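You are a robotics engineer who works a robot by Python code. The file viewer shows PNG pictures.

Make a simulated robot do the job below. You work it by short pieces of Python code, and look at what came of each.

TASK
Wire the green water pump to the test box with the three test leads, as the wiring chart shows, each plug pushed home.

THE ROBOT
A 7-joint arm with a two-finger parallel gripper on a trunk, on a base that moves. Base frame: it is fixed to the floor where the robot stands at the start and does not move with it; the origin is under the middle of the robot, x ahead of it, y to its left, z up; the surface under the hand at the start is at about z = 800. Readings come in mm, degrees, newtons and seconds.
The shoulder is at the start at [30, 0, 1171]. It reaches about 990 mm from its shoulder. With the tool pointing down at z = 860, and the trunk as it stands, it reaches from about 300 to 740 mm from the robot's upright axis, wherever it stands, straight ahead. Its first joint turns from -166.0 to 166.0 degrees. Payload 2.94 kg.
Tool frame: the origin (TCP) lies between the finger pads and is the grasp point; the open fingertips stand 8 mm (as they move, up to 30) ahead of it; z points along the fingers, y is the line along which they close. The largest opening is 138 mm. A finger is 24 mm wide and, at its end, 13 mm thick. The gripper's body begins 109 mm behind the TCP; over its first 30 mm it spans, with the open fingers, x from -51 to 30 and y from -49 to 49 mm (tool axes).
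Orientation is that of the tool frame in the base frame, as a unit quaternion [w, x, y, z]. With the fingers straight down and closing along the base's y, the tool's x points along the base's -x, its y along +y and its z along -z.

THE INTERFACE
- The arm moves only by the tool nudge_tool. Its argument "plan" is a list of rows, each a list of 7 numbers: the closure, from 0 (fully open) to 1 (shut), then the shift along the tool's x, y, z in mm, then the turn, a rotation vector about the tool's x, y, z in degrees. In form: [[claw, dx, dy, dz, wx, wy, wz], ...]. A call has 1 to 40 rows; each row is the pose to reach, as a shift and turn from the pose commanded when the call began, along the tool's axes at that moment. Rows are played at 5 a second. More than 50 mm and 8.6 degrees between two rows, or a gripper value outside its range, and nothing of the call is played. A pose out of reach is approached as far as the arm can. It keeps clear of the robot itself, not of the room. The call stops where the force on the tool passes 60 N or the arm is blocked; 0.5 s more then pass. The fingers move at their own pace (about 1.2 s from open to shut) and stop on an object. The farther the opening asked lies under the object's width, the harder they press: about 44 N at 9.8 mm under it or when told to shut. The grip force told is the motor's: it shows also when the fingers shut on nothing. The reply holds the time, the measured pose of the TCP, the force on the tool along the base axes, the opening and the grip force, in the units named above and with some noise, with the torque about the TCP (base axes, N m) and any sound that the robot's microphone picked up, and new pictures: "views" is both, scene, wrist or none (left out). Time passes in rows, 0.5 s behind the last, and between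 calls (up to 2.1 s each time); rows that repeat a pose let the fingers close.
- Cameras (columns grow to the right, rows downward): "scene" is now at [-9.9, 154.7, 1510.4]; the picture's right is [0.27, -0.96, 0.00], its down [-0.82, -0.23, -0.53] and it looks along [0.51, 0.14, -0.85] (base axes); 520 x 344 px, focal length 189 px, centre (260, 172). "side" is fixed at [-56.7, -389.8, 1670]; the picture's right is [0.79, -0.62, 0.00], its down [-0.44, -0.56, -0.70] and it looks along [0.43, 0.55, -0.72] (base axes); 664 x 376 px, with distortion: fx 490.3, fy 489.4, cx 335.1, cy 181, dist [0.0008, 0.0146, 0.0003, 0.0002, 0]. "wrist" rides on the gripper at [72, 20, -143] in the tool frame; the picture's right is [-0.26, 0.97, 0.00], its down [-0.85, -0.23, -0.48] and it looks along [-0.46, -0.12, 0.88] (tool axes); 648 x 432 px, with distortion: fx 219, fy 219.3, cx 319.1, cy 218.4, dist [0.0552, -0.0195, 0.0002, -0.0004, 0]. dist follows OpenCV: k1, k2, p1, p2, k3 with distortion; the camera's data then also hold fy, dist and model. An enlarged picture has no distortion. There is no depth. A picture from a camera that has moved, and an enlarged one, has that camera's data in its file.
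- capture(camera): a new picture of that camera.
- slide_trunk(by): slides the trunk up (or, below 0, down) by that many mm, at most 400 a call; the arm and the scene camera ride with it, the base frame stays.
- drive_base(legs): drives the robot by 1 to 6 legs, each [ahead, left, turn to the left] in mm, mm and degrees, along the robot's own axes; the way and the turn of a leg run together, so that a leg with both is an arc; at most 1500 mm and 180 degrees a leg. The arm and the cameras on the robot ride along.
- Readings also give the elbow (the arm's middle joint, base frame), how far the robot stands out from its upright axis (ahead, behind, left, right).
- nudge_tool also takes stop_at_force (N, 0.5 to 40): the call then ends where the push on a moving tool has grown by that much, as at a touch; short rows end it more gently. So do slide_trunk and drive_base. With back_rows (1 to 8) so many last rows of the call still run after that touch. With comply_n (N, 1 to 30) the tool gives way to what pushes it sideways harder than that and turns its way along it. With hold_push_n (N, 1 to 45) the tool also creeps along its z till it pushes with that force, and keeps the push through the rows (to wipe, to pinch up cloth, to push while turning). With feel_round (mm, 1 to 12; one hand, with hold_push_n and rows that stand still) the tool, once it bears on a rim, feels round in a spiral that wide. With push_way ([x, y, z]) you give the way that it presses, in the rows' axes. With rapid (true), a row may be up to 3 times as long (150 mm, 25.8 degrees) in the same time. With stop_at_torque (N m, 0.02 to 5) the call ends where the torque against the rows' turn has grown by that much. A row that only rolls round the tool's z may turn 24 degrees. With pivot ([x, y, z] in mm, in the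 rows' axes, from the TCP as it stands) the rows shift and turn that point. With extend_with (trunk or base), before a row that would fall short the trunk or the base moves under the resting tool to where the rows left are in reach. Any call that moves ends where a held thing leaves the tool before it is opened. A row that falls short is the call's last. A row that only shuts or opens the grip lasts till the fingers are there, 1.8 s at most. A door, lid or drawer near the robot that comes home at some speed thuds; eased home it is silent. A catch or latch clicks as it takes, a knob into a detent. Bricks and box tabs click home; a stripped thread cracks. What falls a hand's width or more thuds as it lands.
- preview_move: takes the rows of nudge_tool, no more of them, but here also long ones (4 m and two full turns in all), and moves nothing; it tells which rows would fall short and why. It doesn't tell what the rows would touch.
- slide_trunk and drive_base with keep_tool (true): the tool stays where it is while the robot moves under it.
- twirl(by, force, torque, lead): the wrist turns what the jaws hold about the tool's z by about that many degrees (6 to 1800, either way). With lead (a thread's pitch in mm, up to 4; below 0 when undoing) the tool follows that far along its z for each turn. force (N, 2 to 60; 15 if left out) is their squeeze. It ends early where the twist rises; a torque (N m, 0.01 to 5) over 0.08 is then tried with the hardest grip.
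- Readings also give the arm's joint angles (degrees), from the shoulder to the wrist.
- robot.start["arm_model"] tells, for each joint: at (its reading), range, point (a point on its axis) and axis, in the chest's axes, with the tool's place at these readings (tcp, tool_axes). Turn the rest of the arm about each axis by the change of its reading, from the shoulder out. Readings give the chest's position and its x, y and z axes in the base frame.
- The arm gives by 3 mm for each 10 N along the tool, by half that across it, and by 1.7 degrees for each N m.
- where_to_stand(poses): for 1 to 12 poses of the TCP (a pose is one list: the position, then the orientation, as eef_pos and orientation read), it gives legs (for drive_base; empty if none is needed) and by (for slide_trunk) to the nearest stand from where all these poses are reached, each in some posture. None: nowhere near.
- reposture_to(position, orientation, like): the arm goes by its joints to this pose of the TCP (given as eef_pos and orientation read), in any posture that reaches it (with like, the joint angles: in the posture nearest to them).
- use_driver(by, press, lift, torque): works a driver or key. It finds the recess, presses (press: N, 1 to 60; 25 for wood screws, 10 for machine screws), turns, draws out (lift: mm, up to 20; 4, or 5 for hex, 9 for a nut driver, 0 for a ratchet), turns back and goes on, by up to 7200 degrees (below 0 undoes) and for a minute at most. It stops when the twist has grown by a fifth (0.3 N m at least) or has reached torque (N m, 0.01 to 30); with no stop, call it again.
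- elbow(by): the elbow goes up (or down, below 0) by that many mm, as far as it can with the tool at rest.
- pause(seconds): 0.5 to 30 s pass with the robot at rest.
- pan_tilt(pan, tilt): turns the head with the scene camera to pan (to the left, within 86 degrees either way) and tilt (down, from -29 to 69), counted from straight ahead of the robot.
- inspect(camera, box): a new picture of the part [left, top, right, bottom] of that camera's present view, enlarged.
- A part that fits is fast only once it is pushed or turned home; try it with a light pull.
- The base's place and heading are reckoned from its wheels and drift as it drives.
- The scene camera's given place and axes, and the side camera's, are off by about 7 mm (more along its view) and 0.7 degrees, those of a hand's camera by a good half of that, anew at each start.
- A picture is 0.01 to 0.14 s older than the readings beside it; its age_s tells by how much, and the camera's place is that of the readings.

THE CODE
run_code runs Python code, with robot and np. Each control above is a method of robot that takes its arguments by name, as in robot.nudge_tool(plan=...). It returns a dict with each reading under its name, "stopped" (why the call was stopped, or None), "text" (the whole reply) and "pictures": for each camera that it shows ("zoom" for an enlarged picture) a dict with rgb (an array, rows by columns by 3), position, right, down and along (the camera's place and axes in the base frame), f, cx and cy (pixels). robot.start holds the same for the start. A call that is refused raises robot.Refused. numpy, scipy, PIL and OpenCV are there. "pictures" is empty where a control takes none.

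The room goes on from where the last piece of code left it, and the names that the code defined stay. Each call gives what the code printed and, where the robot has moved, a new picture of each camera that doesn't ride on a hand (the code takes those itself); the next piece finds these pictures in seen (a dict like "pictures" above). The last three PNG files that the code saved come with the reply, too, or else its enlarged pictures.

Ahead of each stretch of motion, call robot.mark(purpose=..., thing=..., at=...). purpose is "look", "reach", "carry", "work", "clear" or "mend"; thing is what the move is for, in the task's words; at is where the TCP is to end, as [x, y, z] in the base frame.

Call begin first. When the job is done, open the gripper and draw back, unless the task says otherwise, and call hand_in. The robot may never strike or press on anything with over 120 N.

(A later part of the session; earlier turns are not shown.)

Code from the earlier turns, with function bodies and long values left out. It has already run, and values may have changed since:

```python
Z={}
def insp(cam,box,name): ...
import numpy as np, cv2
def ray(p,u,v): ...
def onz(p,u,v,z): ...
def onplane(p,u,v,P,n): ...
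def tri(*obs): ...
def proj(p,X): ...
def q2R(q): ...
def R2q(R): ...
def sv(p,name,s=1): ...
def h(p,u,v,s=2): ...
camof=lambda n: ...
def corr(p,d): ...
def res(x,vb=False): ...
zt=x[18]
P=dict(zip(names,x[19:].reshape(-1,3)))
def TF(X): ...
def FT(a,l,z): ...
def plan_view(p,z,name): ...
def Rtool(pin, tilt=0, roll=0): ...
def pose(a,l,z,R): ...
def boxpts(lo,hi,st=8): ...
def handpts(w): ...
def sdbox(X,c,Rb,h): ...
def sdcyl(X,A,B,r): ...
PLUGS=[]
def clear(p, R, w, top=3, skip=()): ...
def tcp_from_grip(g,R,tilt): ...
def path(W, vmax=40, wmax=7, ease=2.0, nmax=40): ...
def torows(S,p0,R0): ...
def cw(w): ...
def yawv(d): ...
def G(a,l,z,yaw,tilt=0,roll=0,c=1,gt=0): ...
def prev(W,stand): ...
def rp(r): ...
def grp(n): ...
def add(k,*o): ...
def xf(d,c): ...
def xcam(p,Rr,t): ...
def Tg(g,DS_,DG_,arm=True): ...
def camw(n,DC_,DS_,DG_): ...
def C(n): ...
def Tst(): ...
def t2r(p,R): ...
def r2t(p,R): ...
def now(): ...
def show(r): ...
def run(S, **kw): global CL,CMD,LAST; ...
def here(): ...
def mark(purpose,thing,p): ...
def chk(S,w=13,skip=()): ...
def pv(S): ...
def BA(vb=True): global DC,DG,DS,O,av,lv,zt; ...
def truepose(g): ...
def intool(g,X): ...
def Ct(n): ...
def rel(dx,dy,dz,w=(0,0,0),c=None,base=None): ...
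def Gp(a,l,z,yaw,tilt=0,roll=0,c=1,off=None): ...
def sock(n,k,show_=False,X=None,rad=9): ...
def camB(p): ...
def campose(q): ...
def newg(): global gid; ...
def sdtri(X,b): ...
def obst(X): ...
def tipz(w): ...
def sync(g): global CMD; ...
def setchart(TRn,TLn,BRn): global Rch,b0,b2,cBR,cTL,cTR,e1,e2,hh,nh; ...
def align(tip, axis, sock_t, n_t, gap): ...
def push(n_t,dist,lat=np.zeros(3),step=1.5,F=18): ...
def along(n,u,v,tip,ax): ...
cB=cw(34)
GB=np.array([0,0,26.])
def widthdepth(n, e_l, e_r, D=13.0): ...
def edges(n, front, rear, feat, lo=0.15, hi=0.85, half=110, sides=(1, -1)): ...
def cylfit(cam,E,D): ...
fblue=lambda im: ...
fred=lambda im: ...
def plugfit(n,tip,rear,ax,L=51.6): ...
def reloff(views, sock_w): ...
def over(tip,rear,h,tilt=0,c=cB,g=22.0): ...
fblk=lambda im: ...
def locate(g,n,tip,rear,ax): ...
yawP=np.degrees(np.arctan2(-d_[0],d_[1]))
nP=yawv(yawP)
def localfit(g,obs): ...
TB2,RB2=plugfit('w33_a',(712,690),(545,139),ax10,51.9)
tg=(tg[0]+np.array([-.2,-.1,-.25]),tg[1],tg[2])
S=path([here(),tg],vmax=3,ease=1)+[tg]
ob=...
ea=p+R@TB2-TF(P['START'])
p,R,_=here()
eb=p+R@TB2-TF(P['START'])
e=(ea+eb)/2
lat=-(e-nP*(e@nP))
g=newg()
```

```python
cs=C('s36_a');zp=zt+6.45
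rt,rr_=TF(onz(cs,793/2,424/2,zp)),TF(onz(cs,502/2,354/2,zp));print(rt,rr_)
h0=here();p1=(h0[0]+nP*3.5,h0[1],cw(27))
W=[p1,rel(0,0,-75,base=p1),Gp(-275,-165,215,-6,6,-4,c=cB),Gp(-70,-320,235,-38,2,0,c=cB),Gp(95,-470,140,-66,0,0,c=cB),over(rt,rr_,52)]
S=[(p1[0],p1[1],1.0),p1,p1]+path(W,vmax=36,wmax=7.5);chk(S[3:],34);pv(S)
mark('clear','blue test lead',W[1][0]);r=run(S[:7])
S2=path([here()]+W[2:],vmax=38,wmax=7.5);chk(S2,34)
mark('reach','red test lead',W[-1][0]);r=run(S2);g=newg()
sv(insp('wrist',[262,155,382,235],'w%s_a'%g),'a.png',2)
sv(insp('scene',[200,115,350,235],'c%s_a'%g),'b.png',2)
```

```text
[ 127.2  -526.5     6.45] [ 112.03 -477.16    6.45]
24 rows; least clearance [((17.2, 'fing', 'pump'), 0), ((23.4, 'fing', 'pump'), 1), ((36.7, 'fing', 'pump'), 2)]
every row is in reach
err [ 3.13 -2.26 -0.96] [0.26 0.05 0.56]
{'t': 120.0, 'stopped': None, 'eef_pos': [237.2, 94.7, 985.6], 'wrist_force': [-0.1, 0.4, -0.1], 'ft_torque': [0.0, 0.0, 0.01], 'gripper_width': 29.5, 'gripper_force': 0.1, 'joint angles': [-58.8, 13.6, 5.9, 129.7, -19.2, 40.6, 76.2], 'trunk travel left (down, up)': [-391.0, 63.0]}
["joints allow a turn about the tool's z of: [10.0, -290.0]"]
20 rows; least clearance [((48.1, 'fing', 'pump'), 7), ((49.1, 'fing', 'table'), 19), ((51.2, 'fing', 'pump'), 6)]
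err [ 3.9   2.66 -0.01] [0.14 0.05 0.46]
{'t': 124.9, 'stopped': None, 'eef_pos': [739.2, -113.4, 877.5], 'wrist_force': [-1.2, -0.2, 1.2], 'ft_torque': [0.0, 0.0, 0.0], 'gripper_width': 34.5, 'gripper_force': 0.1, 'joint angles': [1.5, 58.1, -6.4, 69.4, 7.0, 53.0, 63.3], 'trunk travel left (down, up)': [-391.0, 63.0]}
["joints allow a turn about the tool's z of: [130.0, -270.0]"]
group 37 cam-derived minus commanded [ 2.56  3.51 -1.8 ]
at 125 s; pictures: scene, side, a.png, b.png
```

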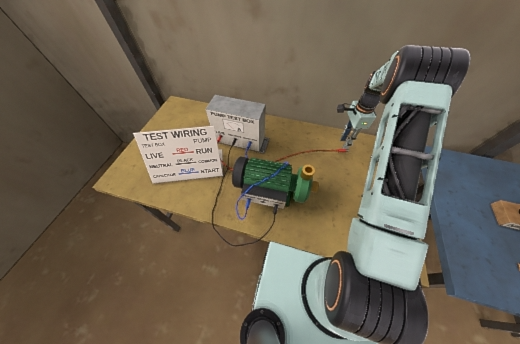

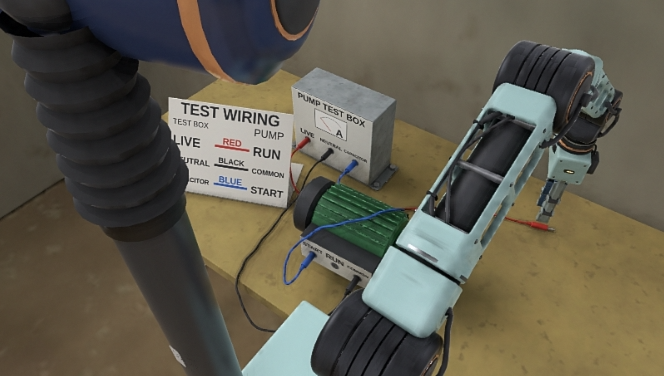

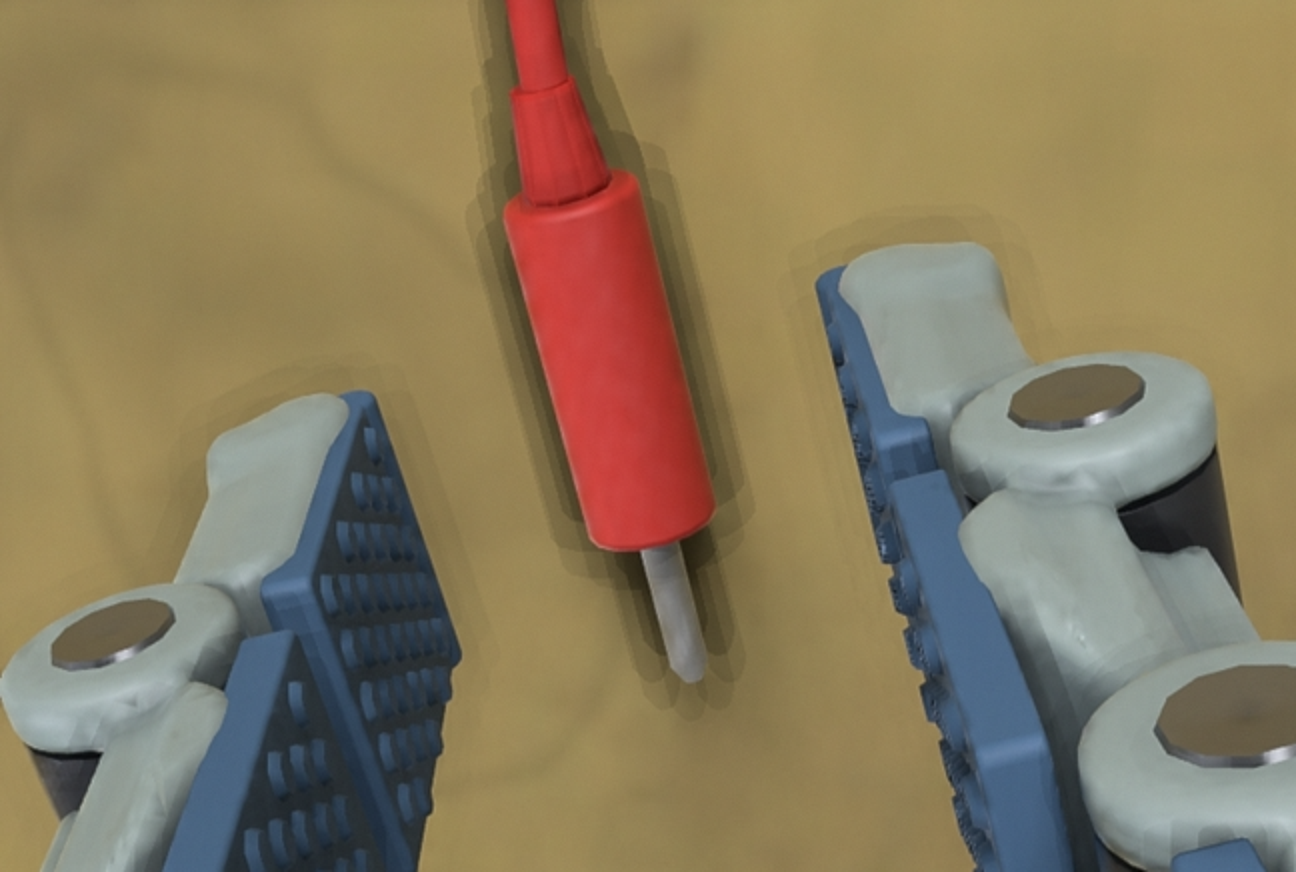

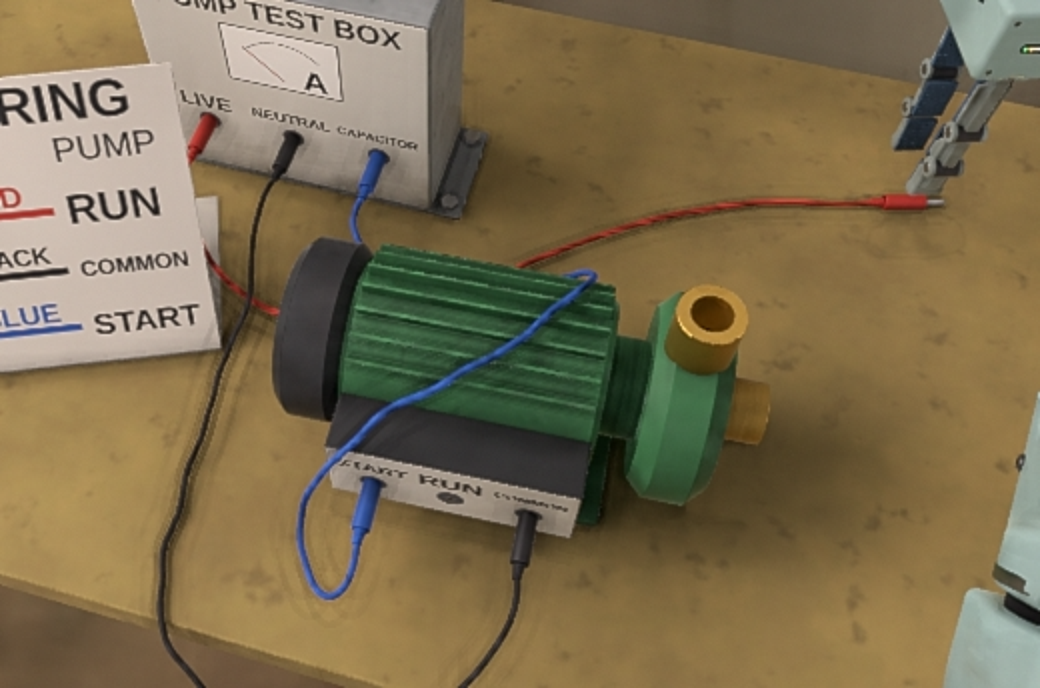

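```python
ax0=np.array([-1,0,0.])
tp,rr=locate('37','w37_a',(692,681),(569,194),ax0)
d=(tp-rr)/np.linalg.norm(tp-rr);gp=tp-d*(18.3+22.5);print(gp,d)
if abs(gp[2]-71)<3:
    sync('37');yz=np.degrees(np.arctan2(-d[1],-d[0]))-.45;print(yz)
    end=rel(gp[0],gp[1],gp[2]-25.3,(0,0,yz))
    S=path([here(),rel(gp[0]*.8,gp[1]*.9,25,(0,0,yz)),end],vmax=14,ease=2)+[end,end[:2]+(1.0,)]
    r=run(S);g=newg()
    sv(insp('wrist',[272,178,380,250],'w%s_a'%g),'a.png',2)
    sv(insp('side',[490,195,600,257],'s%s_a'%g),'b.png',2)
```

```text
by length (array([-40.68,  -4.26,  68.85]), array([11.07, -2.7 , 68.99])) by table [array([-41.02,  -4.33,  69.49]), array([10.85, -2.78, 69.75])] 51.899635127846416
[-0.07 -3.07 69.33] [-1.   -0.03 -0.  ]
1.2742366588087923
err [-0.15 -0.19 -0.07] [-0.02 -0.14 -0.07]
{'t': 127.2, 'stopped': None, 'eef_pos': [735.1, -114.3, 831.6], 'wrist_force': [0.6, 0.1, 0.4], 'ft_torque': [0.0, -0.02, 0.01], 'gripper_width': 12.9, 'gripper_force': 43.9, 'joint angles': [1.5, 62.3, -6.4, 69.1, 7.8, 49.1, 64.1], 'trunk travel left (down, up)': [-391.0, 63.0]}
['mean force: [-0.06, 0.28, -0.19]', "joints allow a turn about the tool's z of: [130.0, -270.0]"]
group 38 cam-derived minus commanded [-0.84  0.71 -0.23]
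at 127 s; pictures: scene, side, a.png, b.png
```

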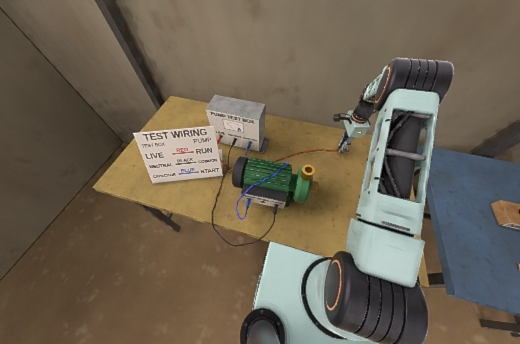

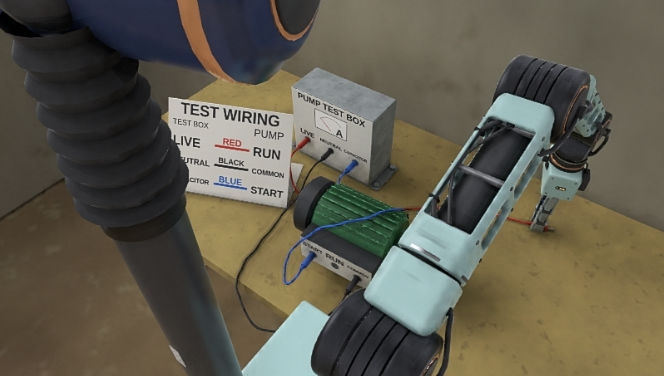

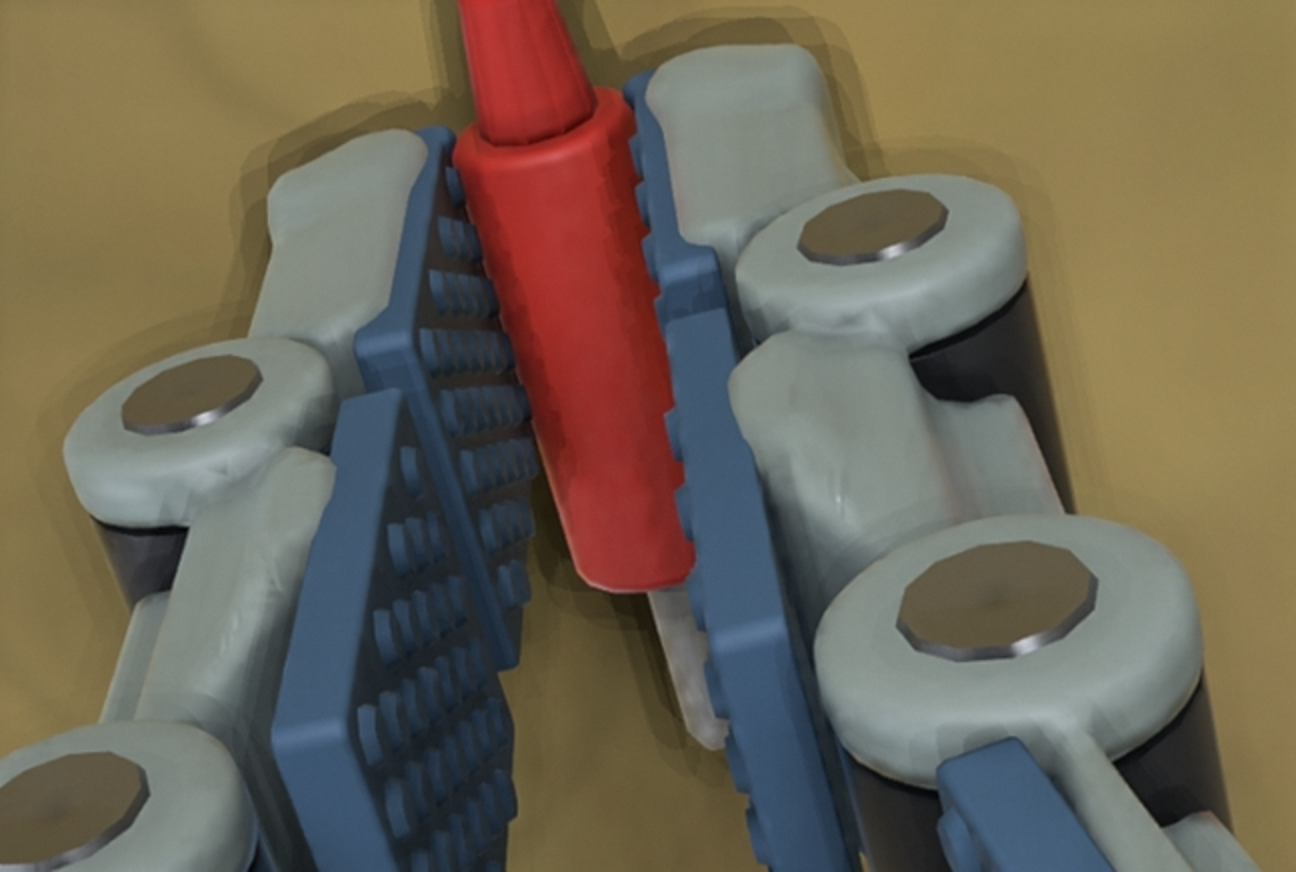

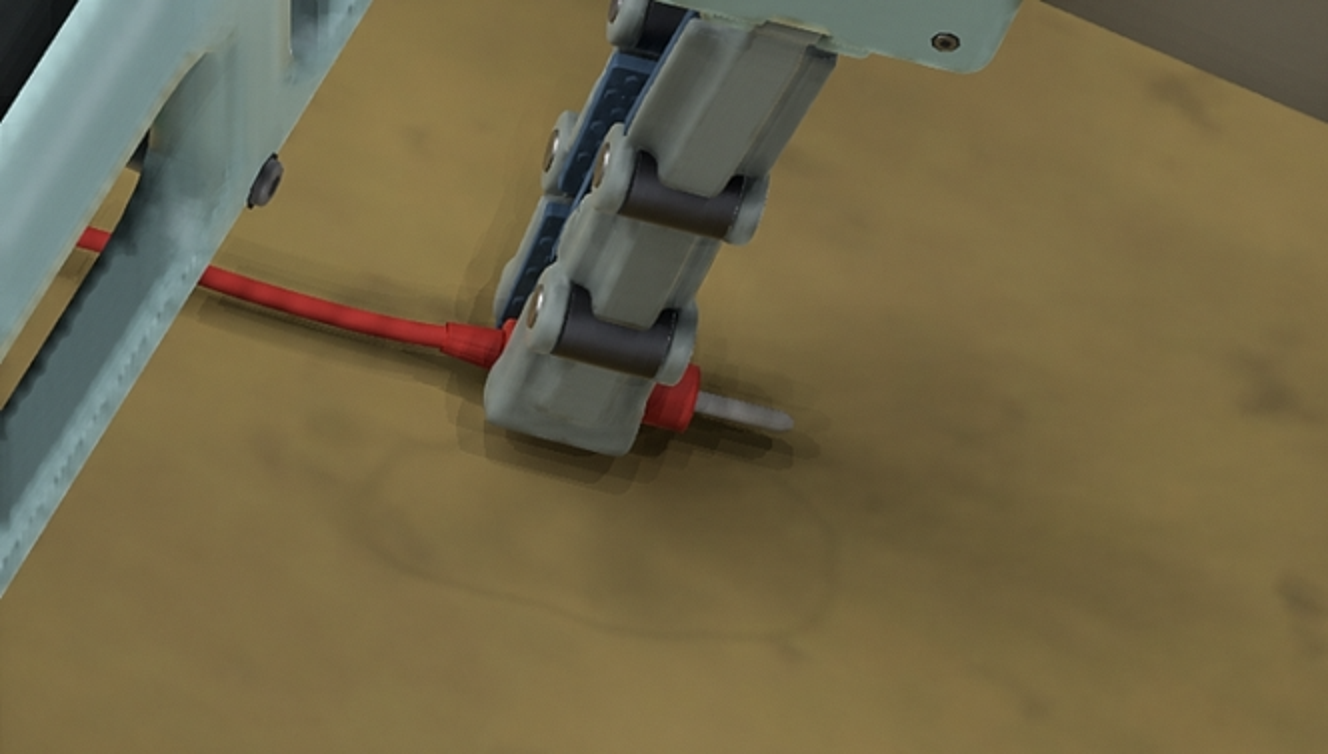

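```python
TR2,RR2=plugfit('w38_a',(718,747),(545,124),ax0,51.9);print(TR2,RR2)
PLUGS.append((TF(P['START'])-nP*44,TF(P['START']),6.5))
sR=TF(P['RUN'])-nP*8.5
Wr=[here(),Gp(98,-445,70,-70,off=GB),Gp(30,-300,175,-58,off=GB),Gp(-75,-175,225,-40,off=GB),Gp(-215,-170,205,-16,0,-3,off=GB),Gp(-300,-195,160,-3,0,-6,off=GB),Gp(-318,-206,105,2,0,-8,off=GB),Gp(*sR,yawP,0,-8,off=TR2)]
S=path(Wr[:5],vmax=30);chk(S[1:],skip=('table',));pv(S+Wr[5:])
mark('carry','red test lead',Wr[-1][0]);r=run(S);g=newg();sv(Z['W'+g],'a.png',2)
sv(insp('scene',[200,115,330,215],'c%s_a'%g),'b.png',2)
```

```text
[-40.63  -0.09  24.26] [11.27  0.45 24.32]
21 rows; least clearance [((64.8, 'fing', 'pump'), 20), ((65.6, 'fing', 'pump'), 19), ((69.7, 'fing', 'pump'), 18)]
every row is in reach
err [ 3.22  1.15 -0.03] [-0.11  0.23 -0.13]
{'t': 132.1, 'stopped': None, 'eef_pos': [332.4, 99.3, 1030.5], 'wrist_force': [0.4, -0.6, 0.1], 'ft_torque': [0.02, 0.02, 0.0], 'gripper_width': 12.9, 'gripper_force': 43.5, 'joint angles': [-36.5, 14.5, 7.8, 117.8, -4.4, 50.8, 63.2], 'trunk travel left (down, up)': [-391.0, 63.0]}
["joints allow a turn about the tool's z of: [120.0, -290.0]"]
group 39 cam-derived minus commanded [ 1.2   1.36 -1.24]
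at 132 s; pictures: scene, side, a.png, b.png
```

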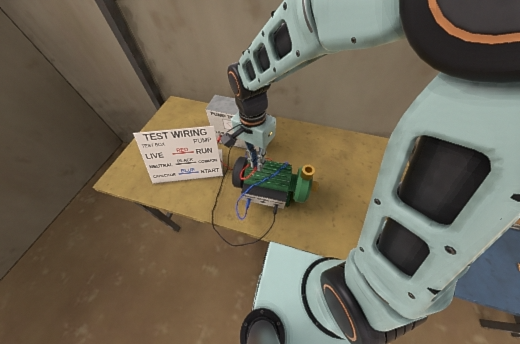

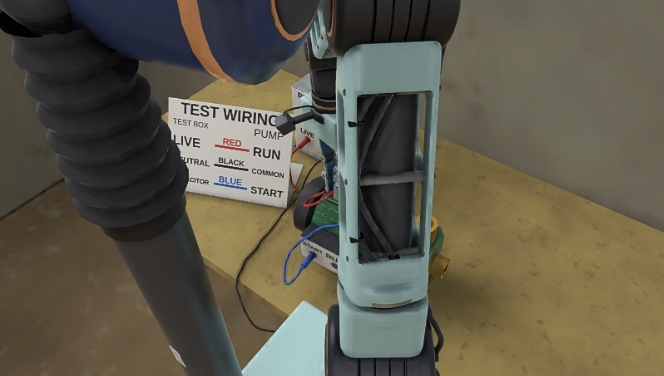

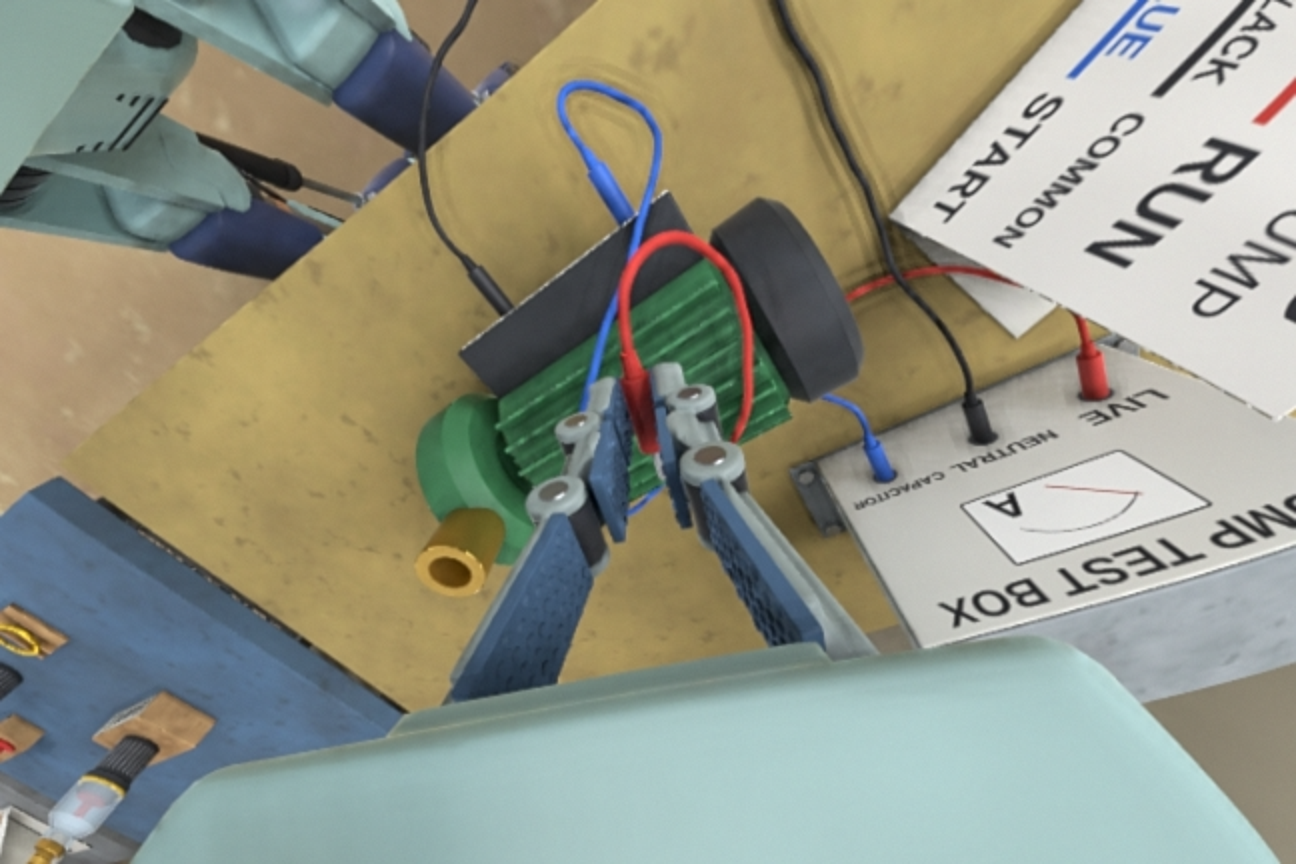

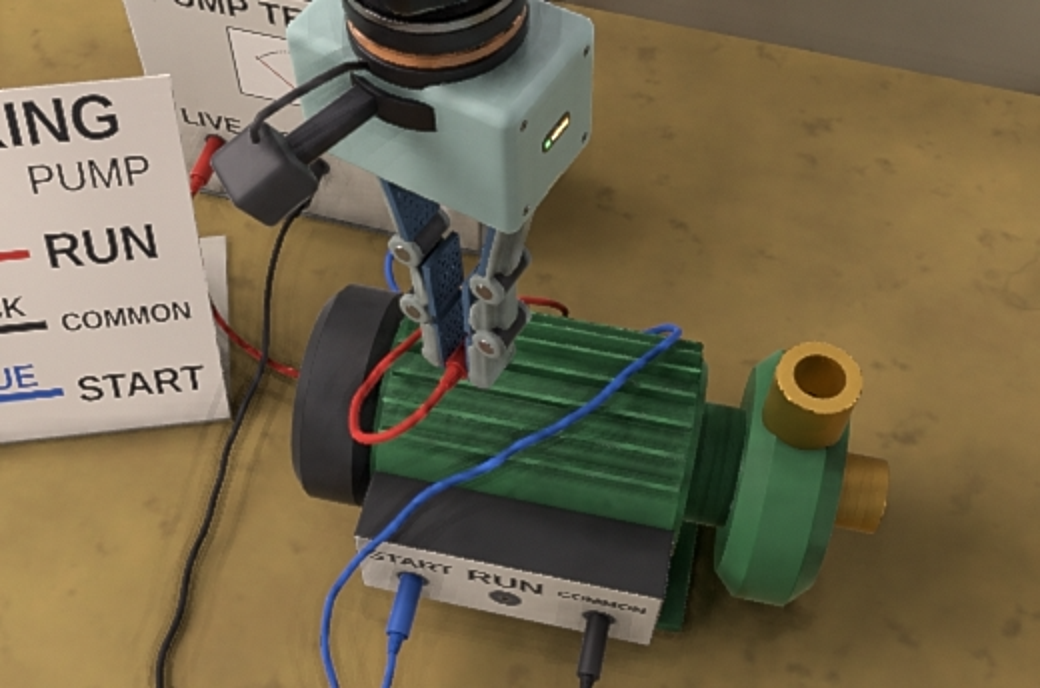

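```python
S=path([here()]+Wr[5:],vmax=20,ease=1);chk(S,skip=('table',))
r=run(S,stop_at_force=5);g=newg()
sv(Z['W'+g],'a.png',2)
sv(insp('wrist',[272,178,380,250],'w%s_a'%g),'b.png',2)
sv(insp('scene',[200,125,330,235],'c%s_a'%g),'c.png',2)
```

```text
12 rows; least clearance [((19.1, 'fing', 'plugs'), 11), ((26.5, 'fing', 'plugs'), 10), ((32.7, 'fing', 'plugs'), 9)]
err [ 1.01  0.76 -0.36] [-0.13 -0.19 -0.34]
{'t': 140.8, 'stopped': None, 'eef_pos': [243.3, 36.9, 882.1], 'wrist_force': [0.1, 0.0, -0.2], 'ft_torque': [-0.01, 0.02, -0.02], 'gripper_width': 12.9, 'gripper_force': 43.7, 'joint angles': [-48.6, 26.9, 7.3, 136.6, -20.5, 24.6, 71.9], 'trunk travel left (down, up)': [-391.0, 63.0]}
["joints allow a turn about the tool's z of: [170.0, -290.0]"]
group 40 cam-derived minus commanded [ 0.83  1.25 -2.42]
at 141 s; pictures: scene, side, a.png, b.png, c.png
```

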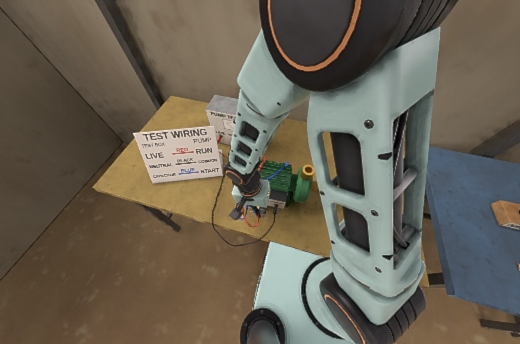

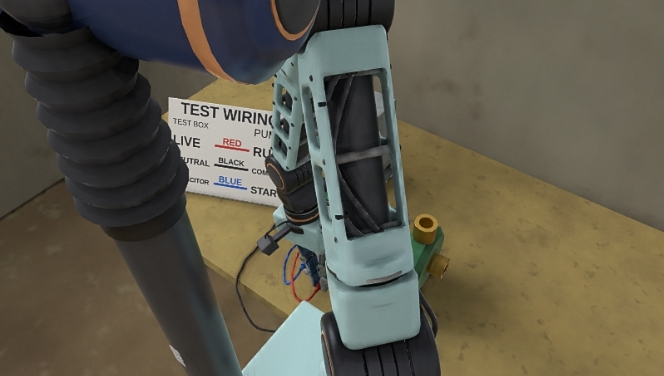

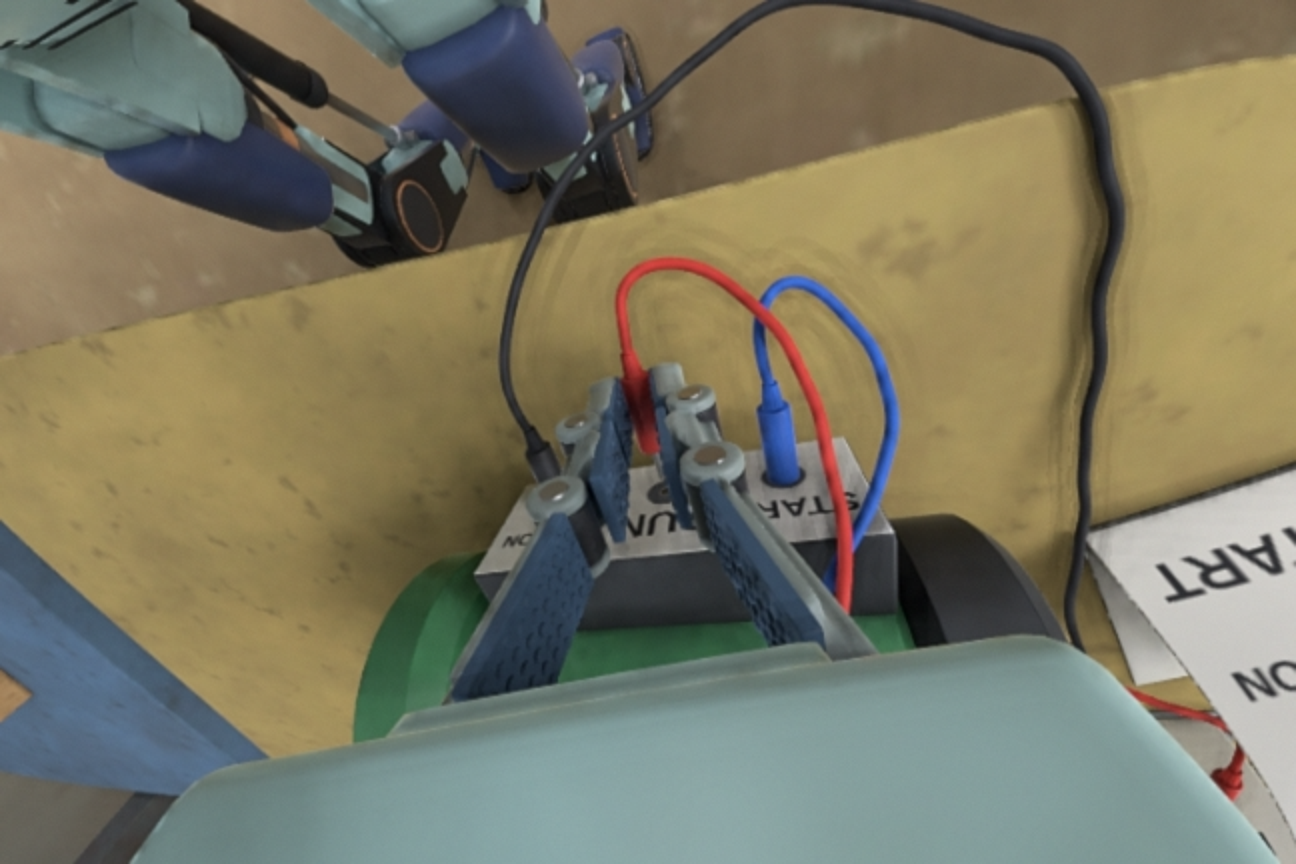

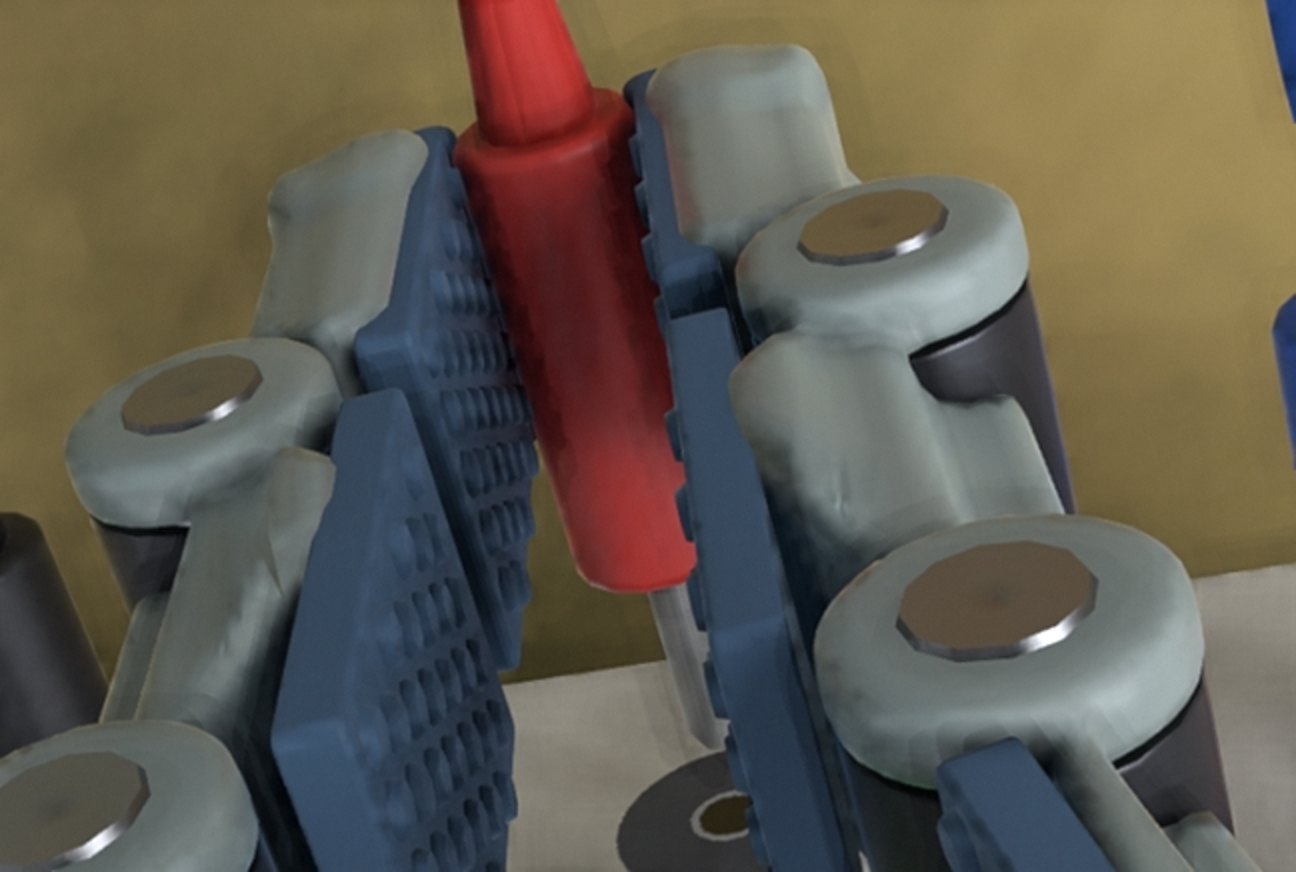

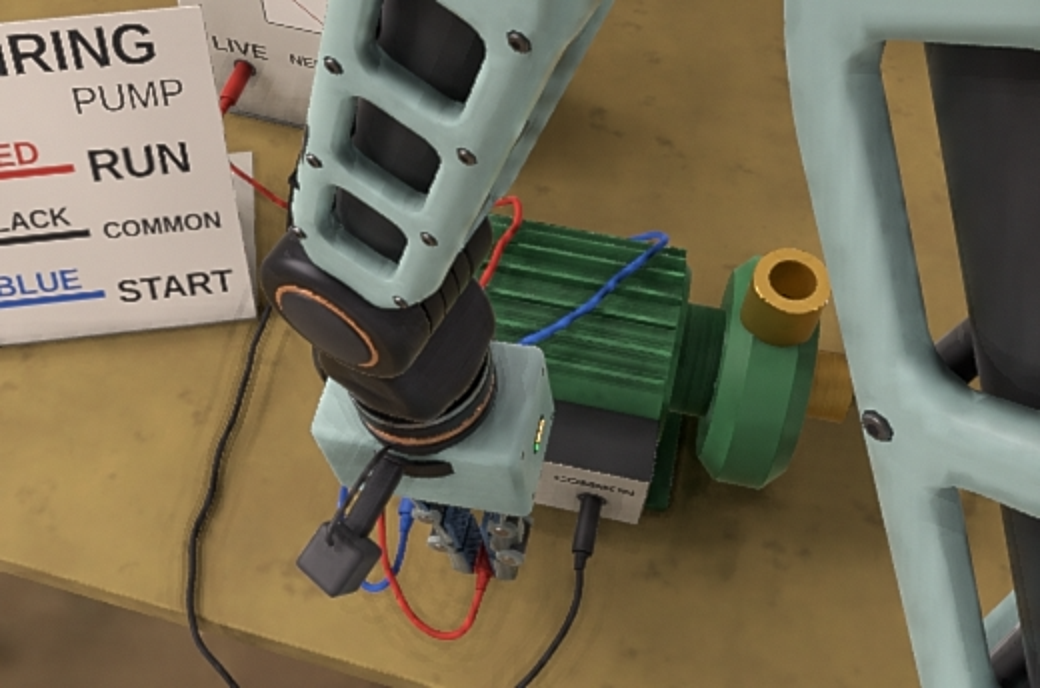

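```python
import inspect as _I
print([k for k in Z if '40' in k or '39' in k])
insp('side',[260,245,370,307],'s40_a');sv(Z['s40_a'],'a.png',2)
insp('scene',[225,190,290,233],'c40_b');sv(Z['c40_b'],'b.png',2)
sv(Z['w40_a'],'c.png',2)
print({k:np.round(v,1) for k,v in P.items()})
```

```text
['W39', 'c39_a', 'W40', 'w40_a', 'c40_a']
{'NEU': array([485. , 310.6, 858.6]), 'CAP': array([504.4, 241.5, 858.6]), 'boxTR': array([ 515.8,  202.3, 1001.2]), 'boxTRb': array([ 609.5,  228.2, 1001.5]), 'boxBR': array([516.5, 202.2, 805.3]), 'boxTL': array([ 455.5,  419.1, 1001. ]), 'boxTLb': array([ 549.3,  446.4, 1001.1]), 'bolt': array([531.1, 190.7, 806.5]), 'metBR': array([497.3, 267.2, 913.1]), 'metTL': array([473. , 354.3, 967.7]), 'START': array([266.9,  91.1, 858.2]), 'RUN': array([283.6,  41.9, 858.2]), 'COM': array([300.3,  -7.3, 858.2]), 'pTR': array([310.3, -35. , 897.4]), 'pTL': array([257.8, 119.4, 897.3]), 'pBR': array([310.2, -34.8, 834.6]), 'pBL': array([256.9, 118.6, 836.9]), 'port': array([415.4, -55.2, 984. ]), 'chTR': array([413.1, 319.5, 994.1]), 'chBR': array([326.8, 251.8, 803. ]), 'chBase': array([445.8, 344.8, 801.3]), 'kR': array([266.1, -97.1, 806. ]), 'rR': array([ 775.4, -130.7,  805.9]), 'bR': array([ 835.7, -237.2,  805.9]), 'rL': array([553.4, 626.4, 805.8]), 'pin1': array([ 13.3,  83. , -29. ]), 'pin2': array([ 13.2, -82.8, -29.1]), 'pin1b': array([ 13.5,  83.7, -68.9]), 'pin2b': array([ 13.5, -83.9, -69. ]), 'tip1': array([11.3, 69.5,  8. ]), 'tabBR': array([ 954.6, -386.6,  799. ]), 'LIVE': array([465.7, 379.8, 858.7]), 'chTL': array([229.9, 547.9, 997.8]), 'chBL': array([143.1, 480.8, 808.3]), 'kL': array([ 59.7, 657.3, 809.3]), 'kLf': array([ 63.8, 642.2, 809.3]), 'kLr': array([ 73.6, 606.9, 809.3]), 'kLs': array([ 75.9, 597.8, 809.3]), 'kRf': array([260.8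, -82.6, 809.3]), 'kRr': array([252.7, -47.2, 805.7]), 'rRf': array([ 767.1, -115.2,  809.3]), 'rRr': array([757.2, -83.4, 809.3]), 'bRf': array([ 825.7, -221.1,  809.3]), 'bRr': array([ 817.2, -188.8,  809.3]), 'bL': array([624. , 522.5, 805.8]), 'tFL': array([-19.2, 695.8, 802.8]), 'tBL': array([599.4, 873.1, 802.8]), 'tF': array([120.5, 193.2, 802.8]), 'tFR': array([ 333.9, -555.9,  802.8]), 'rLf': array([558.6, 608.8, 805.8]), 'rLr': array([568. , 576.7, 805.9]), 'bLf': array([628.9, 505.1, 805.7]), 'bLr': array([637.8, 472.8, 805.8]), 'boltLb': array([535.3, 457. , 806.2]), 'flLb': array([543.2, 471. , 800.9]), 'q1': array([13.4, 19.6, -9.7]), 'q2': array([ 13.3, -19.2,  -9.5]), 'q1b': array([ 13.4,  20.7, -49.5]), 'q2b': array([ 13.4, -20.3, -49.2]), 'tipR': array([-40.8,  -0.4,  27.8]), 'rearR': array([11.6,  0.2, 27.1]), 'tipB': array([-38.8,  -0.4,  35. ]), 'rearB': array([11.9,  0.1, 23.8]), 'tipK': array([-40.7,  -0.3,  26. ]), 'metBL': array([472.8, 354.2, 913.3]), 'b2t': array([ 839.4, -252.9,  805.8]), 'b2r': array([ 824.6, -203.5,  805.8]), 'r2t': array([ 749.4, -160.5,  805.8]), 'r2r': array([ 719.4, -119. ,  805.8])}
at 141 s; pictures: a.png, b.png, c.png
```

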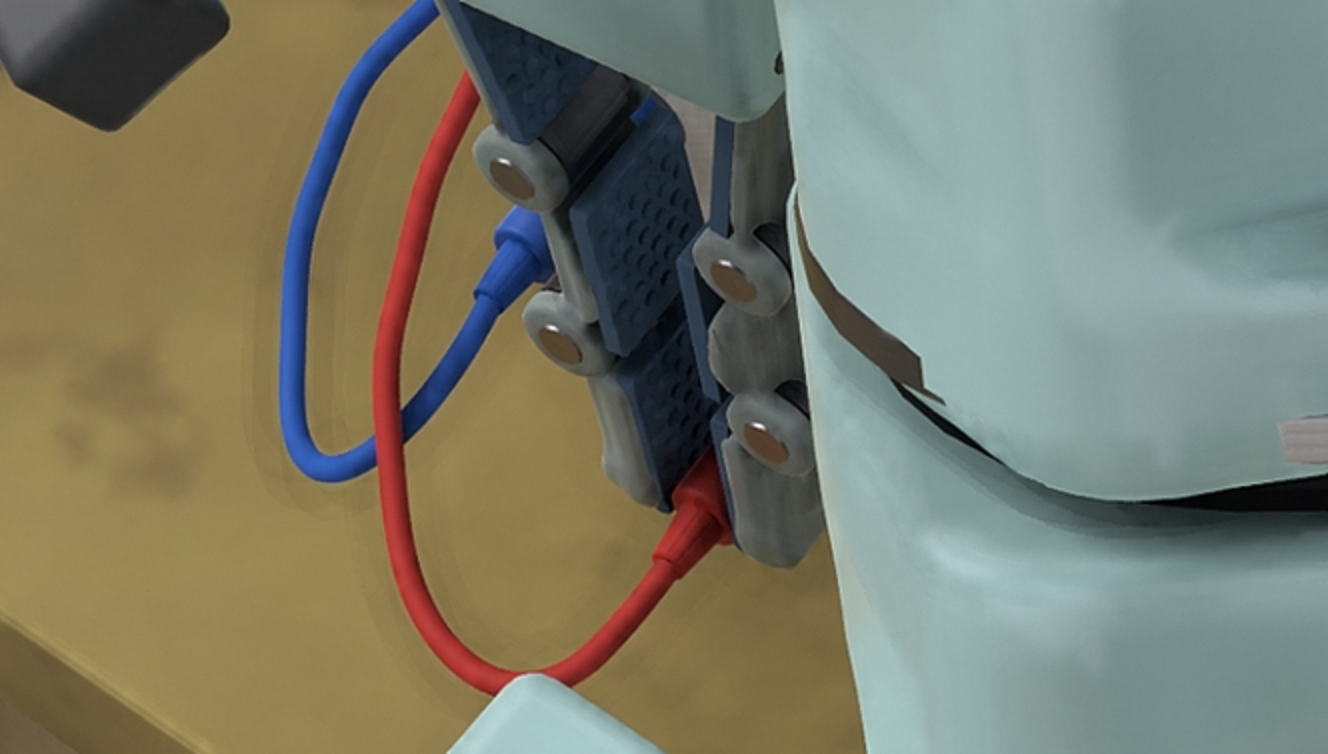

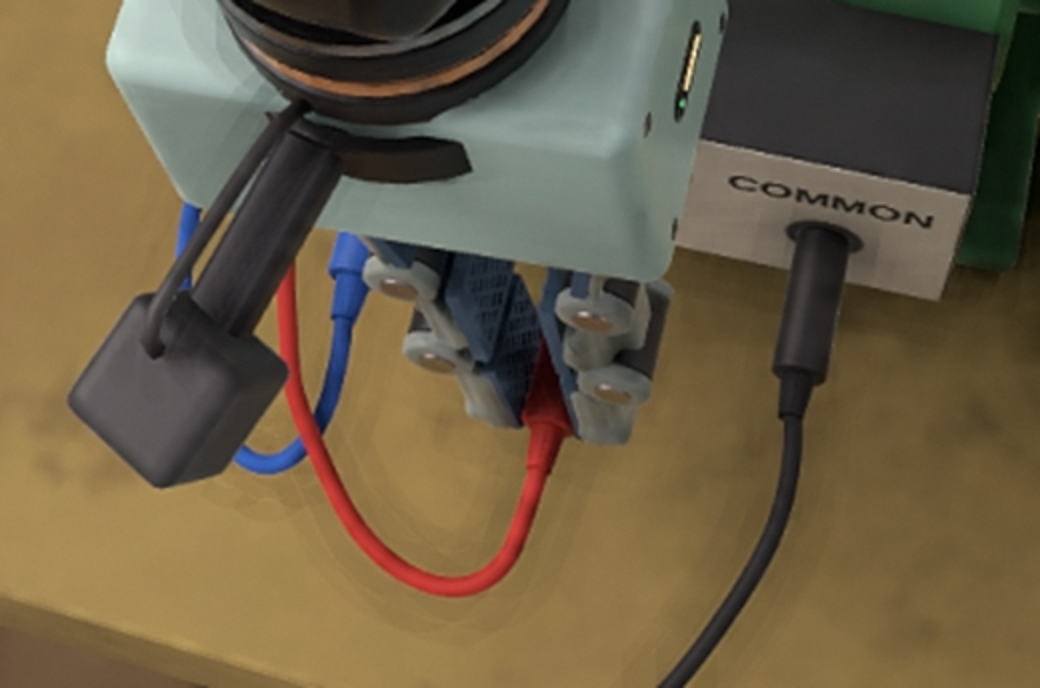

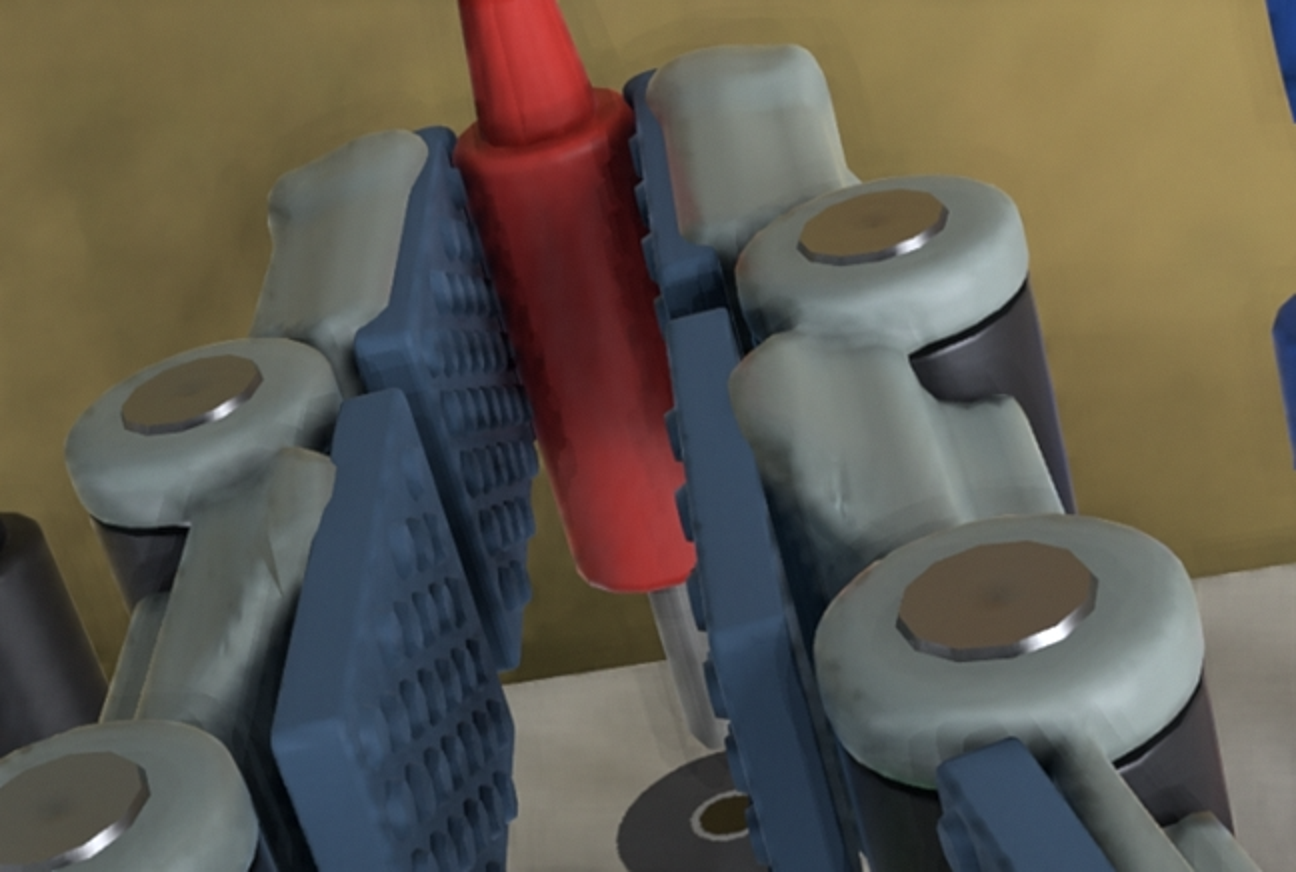

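```python
insp('wrist',[370,205,478,277],'w40_b');sv(Z['w40_b'],'a.png',2)
insp('wrist',[200,230,308,302],'w40_c');sv(Z['w40_c'],'b.png',2)
sv(Z['W40'],'c.png',2)
```

```text
at 141 s; pictures: a.png, b.png, c.png
```

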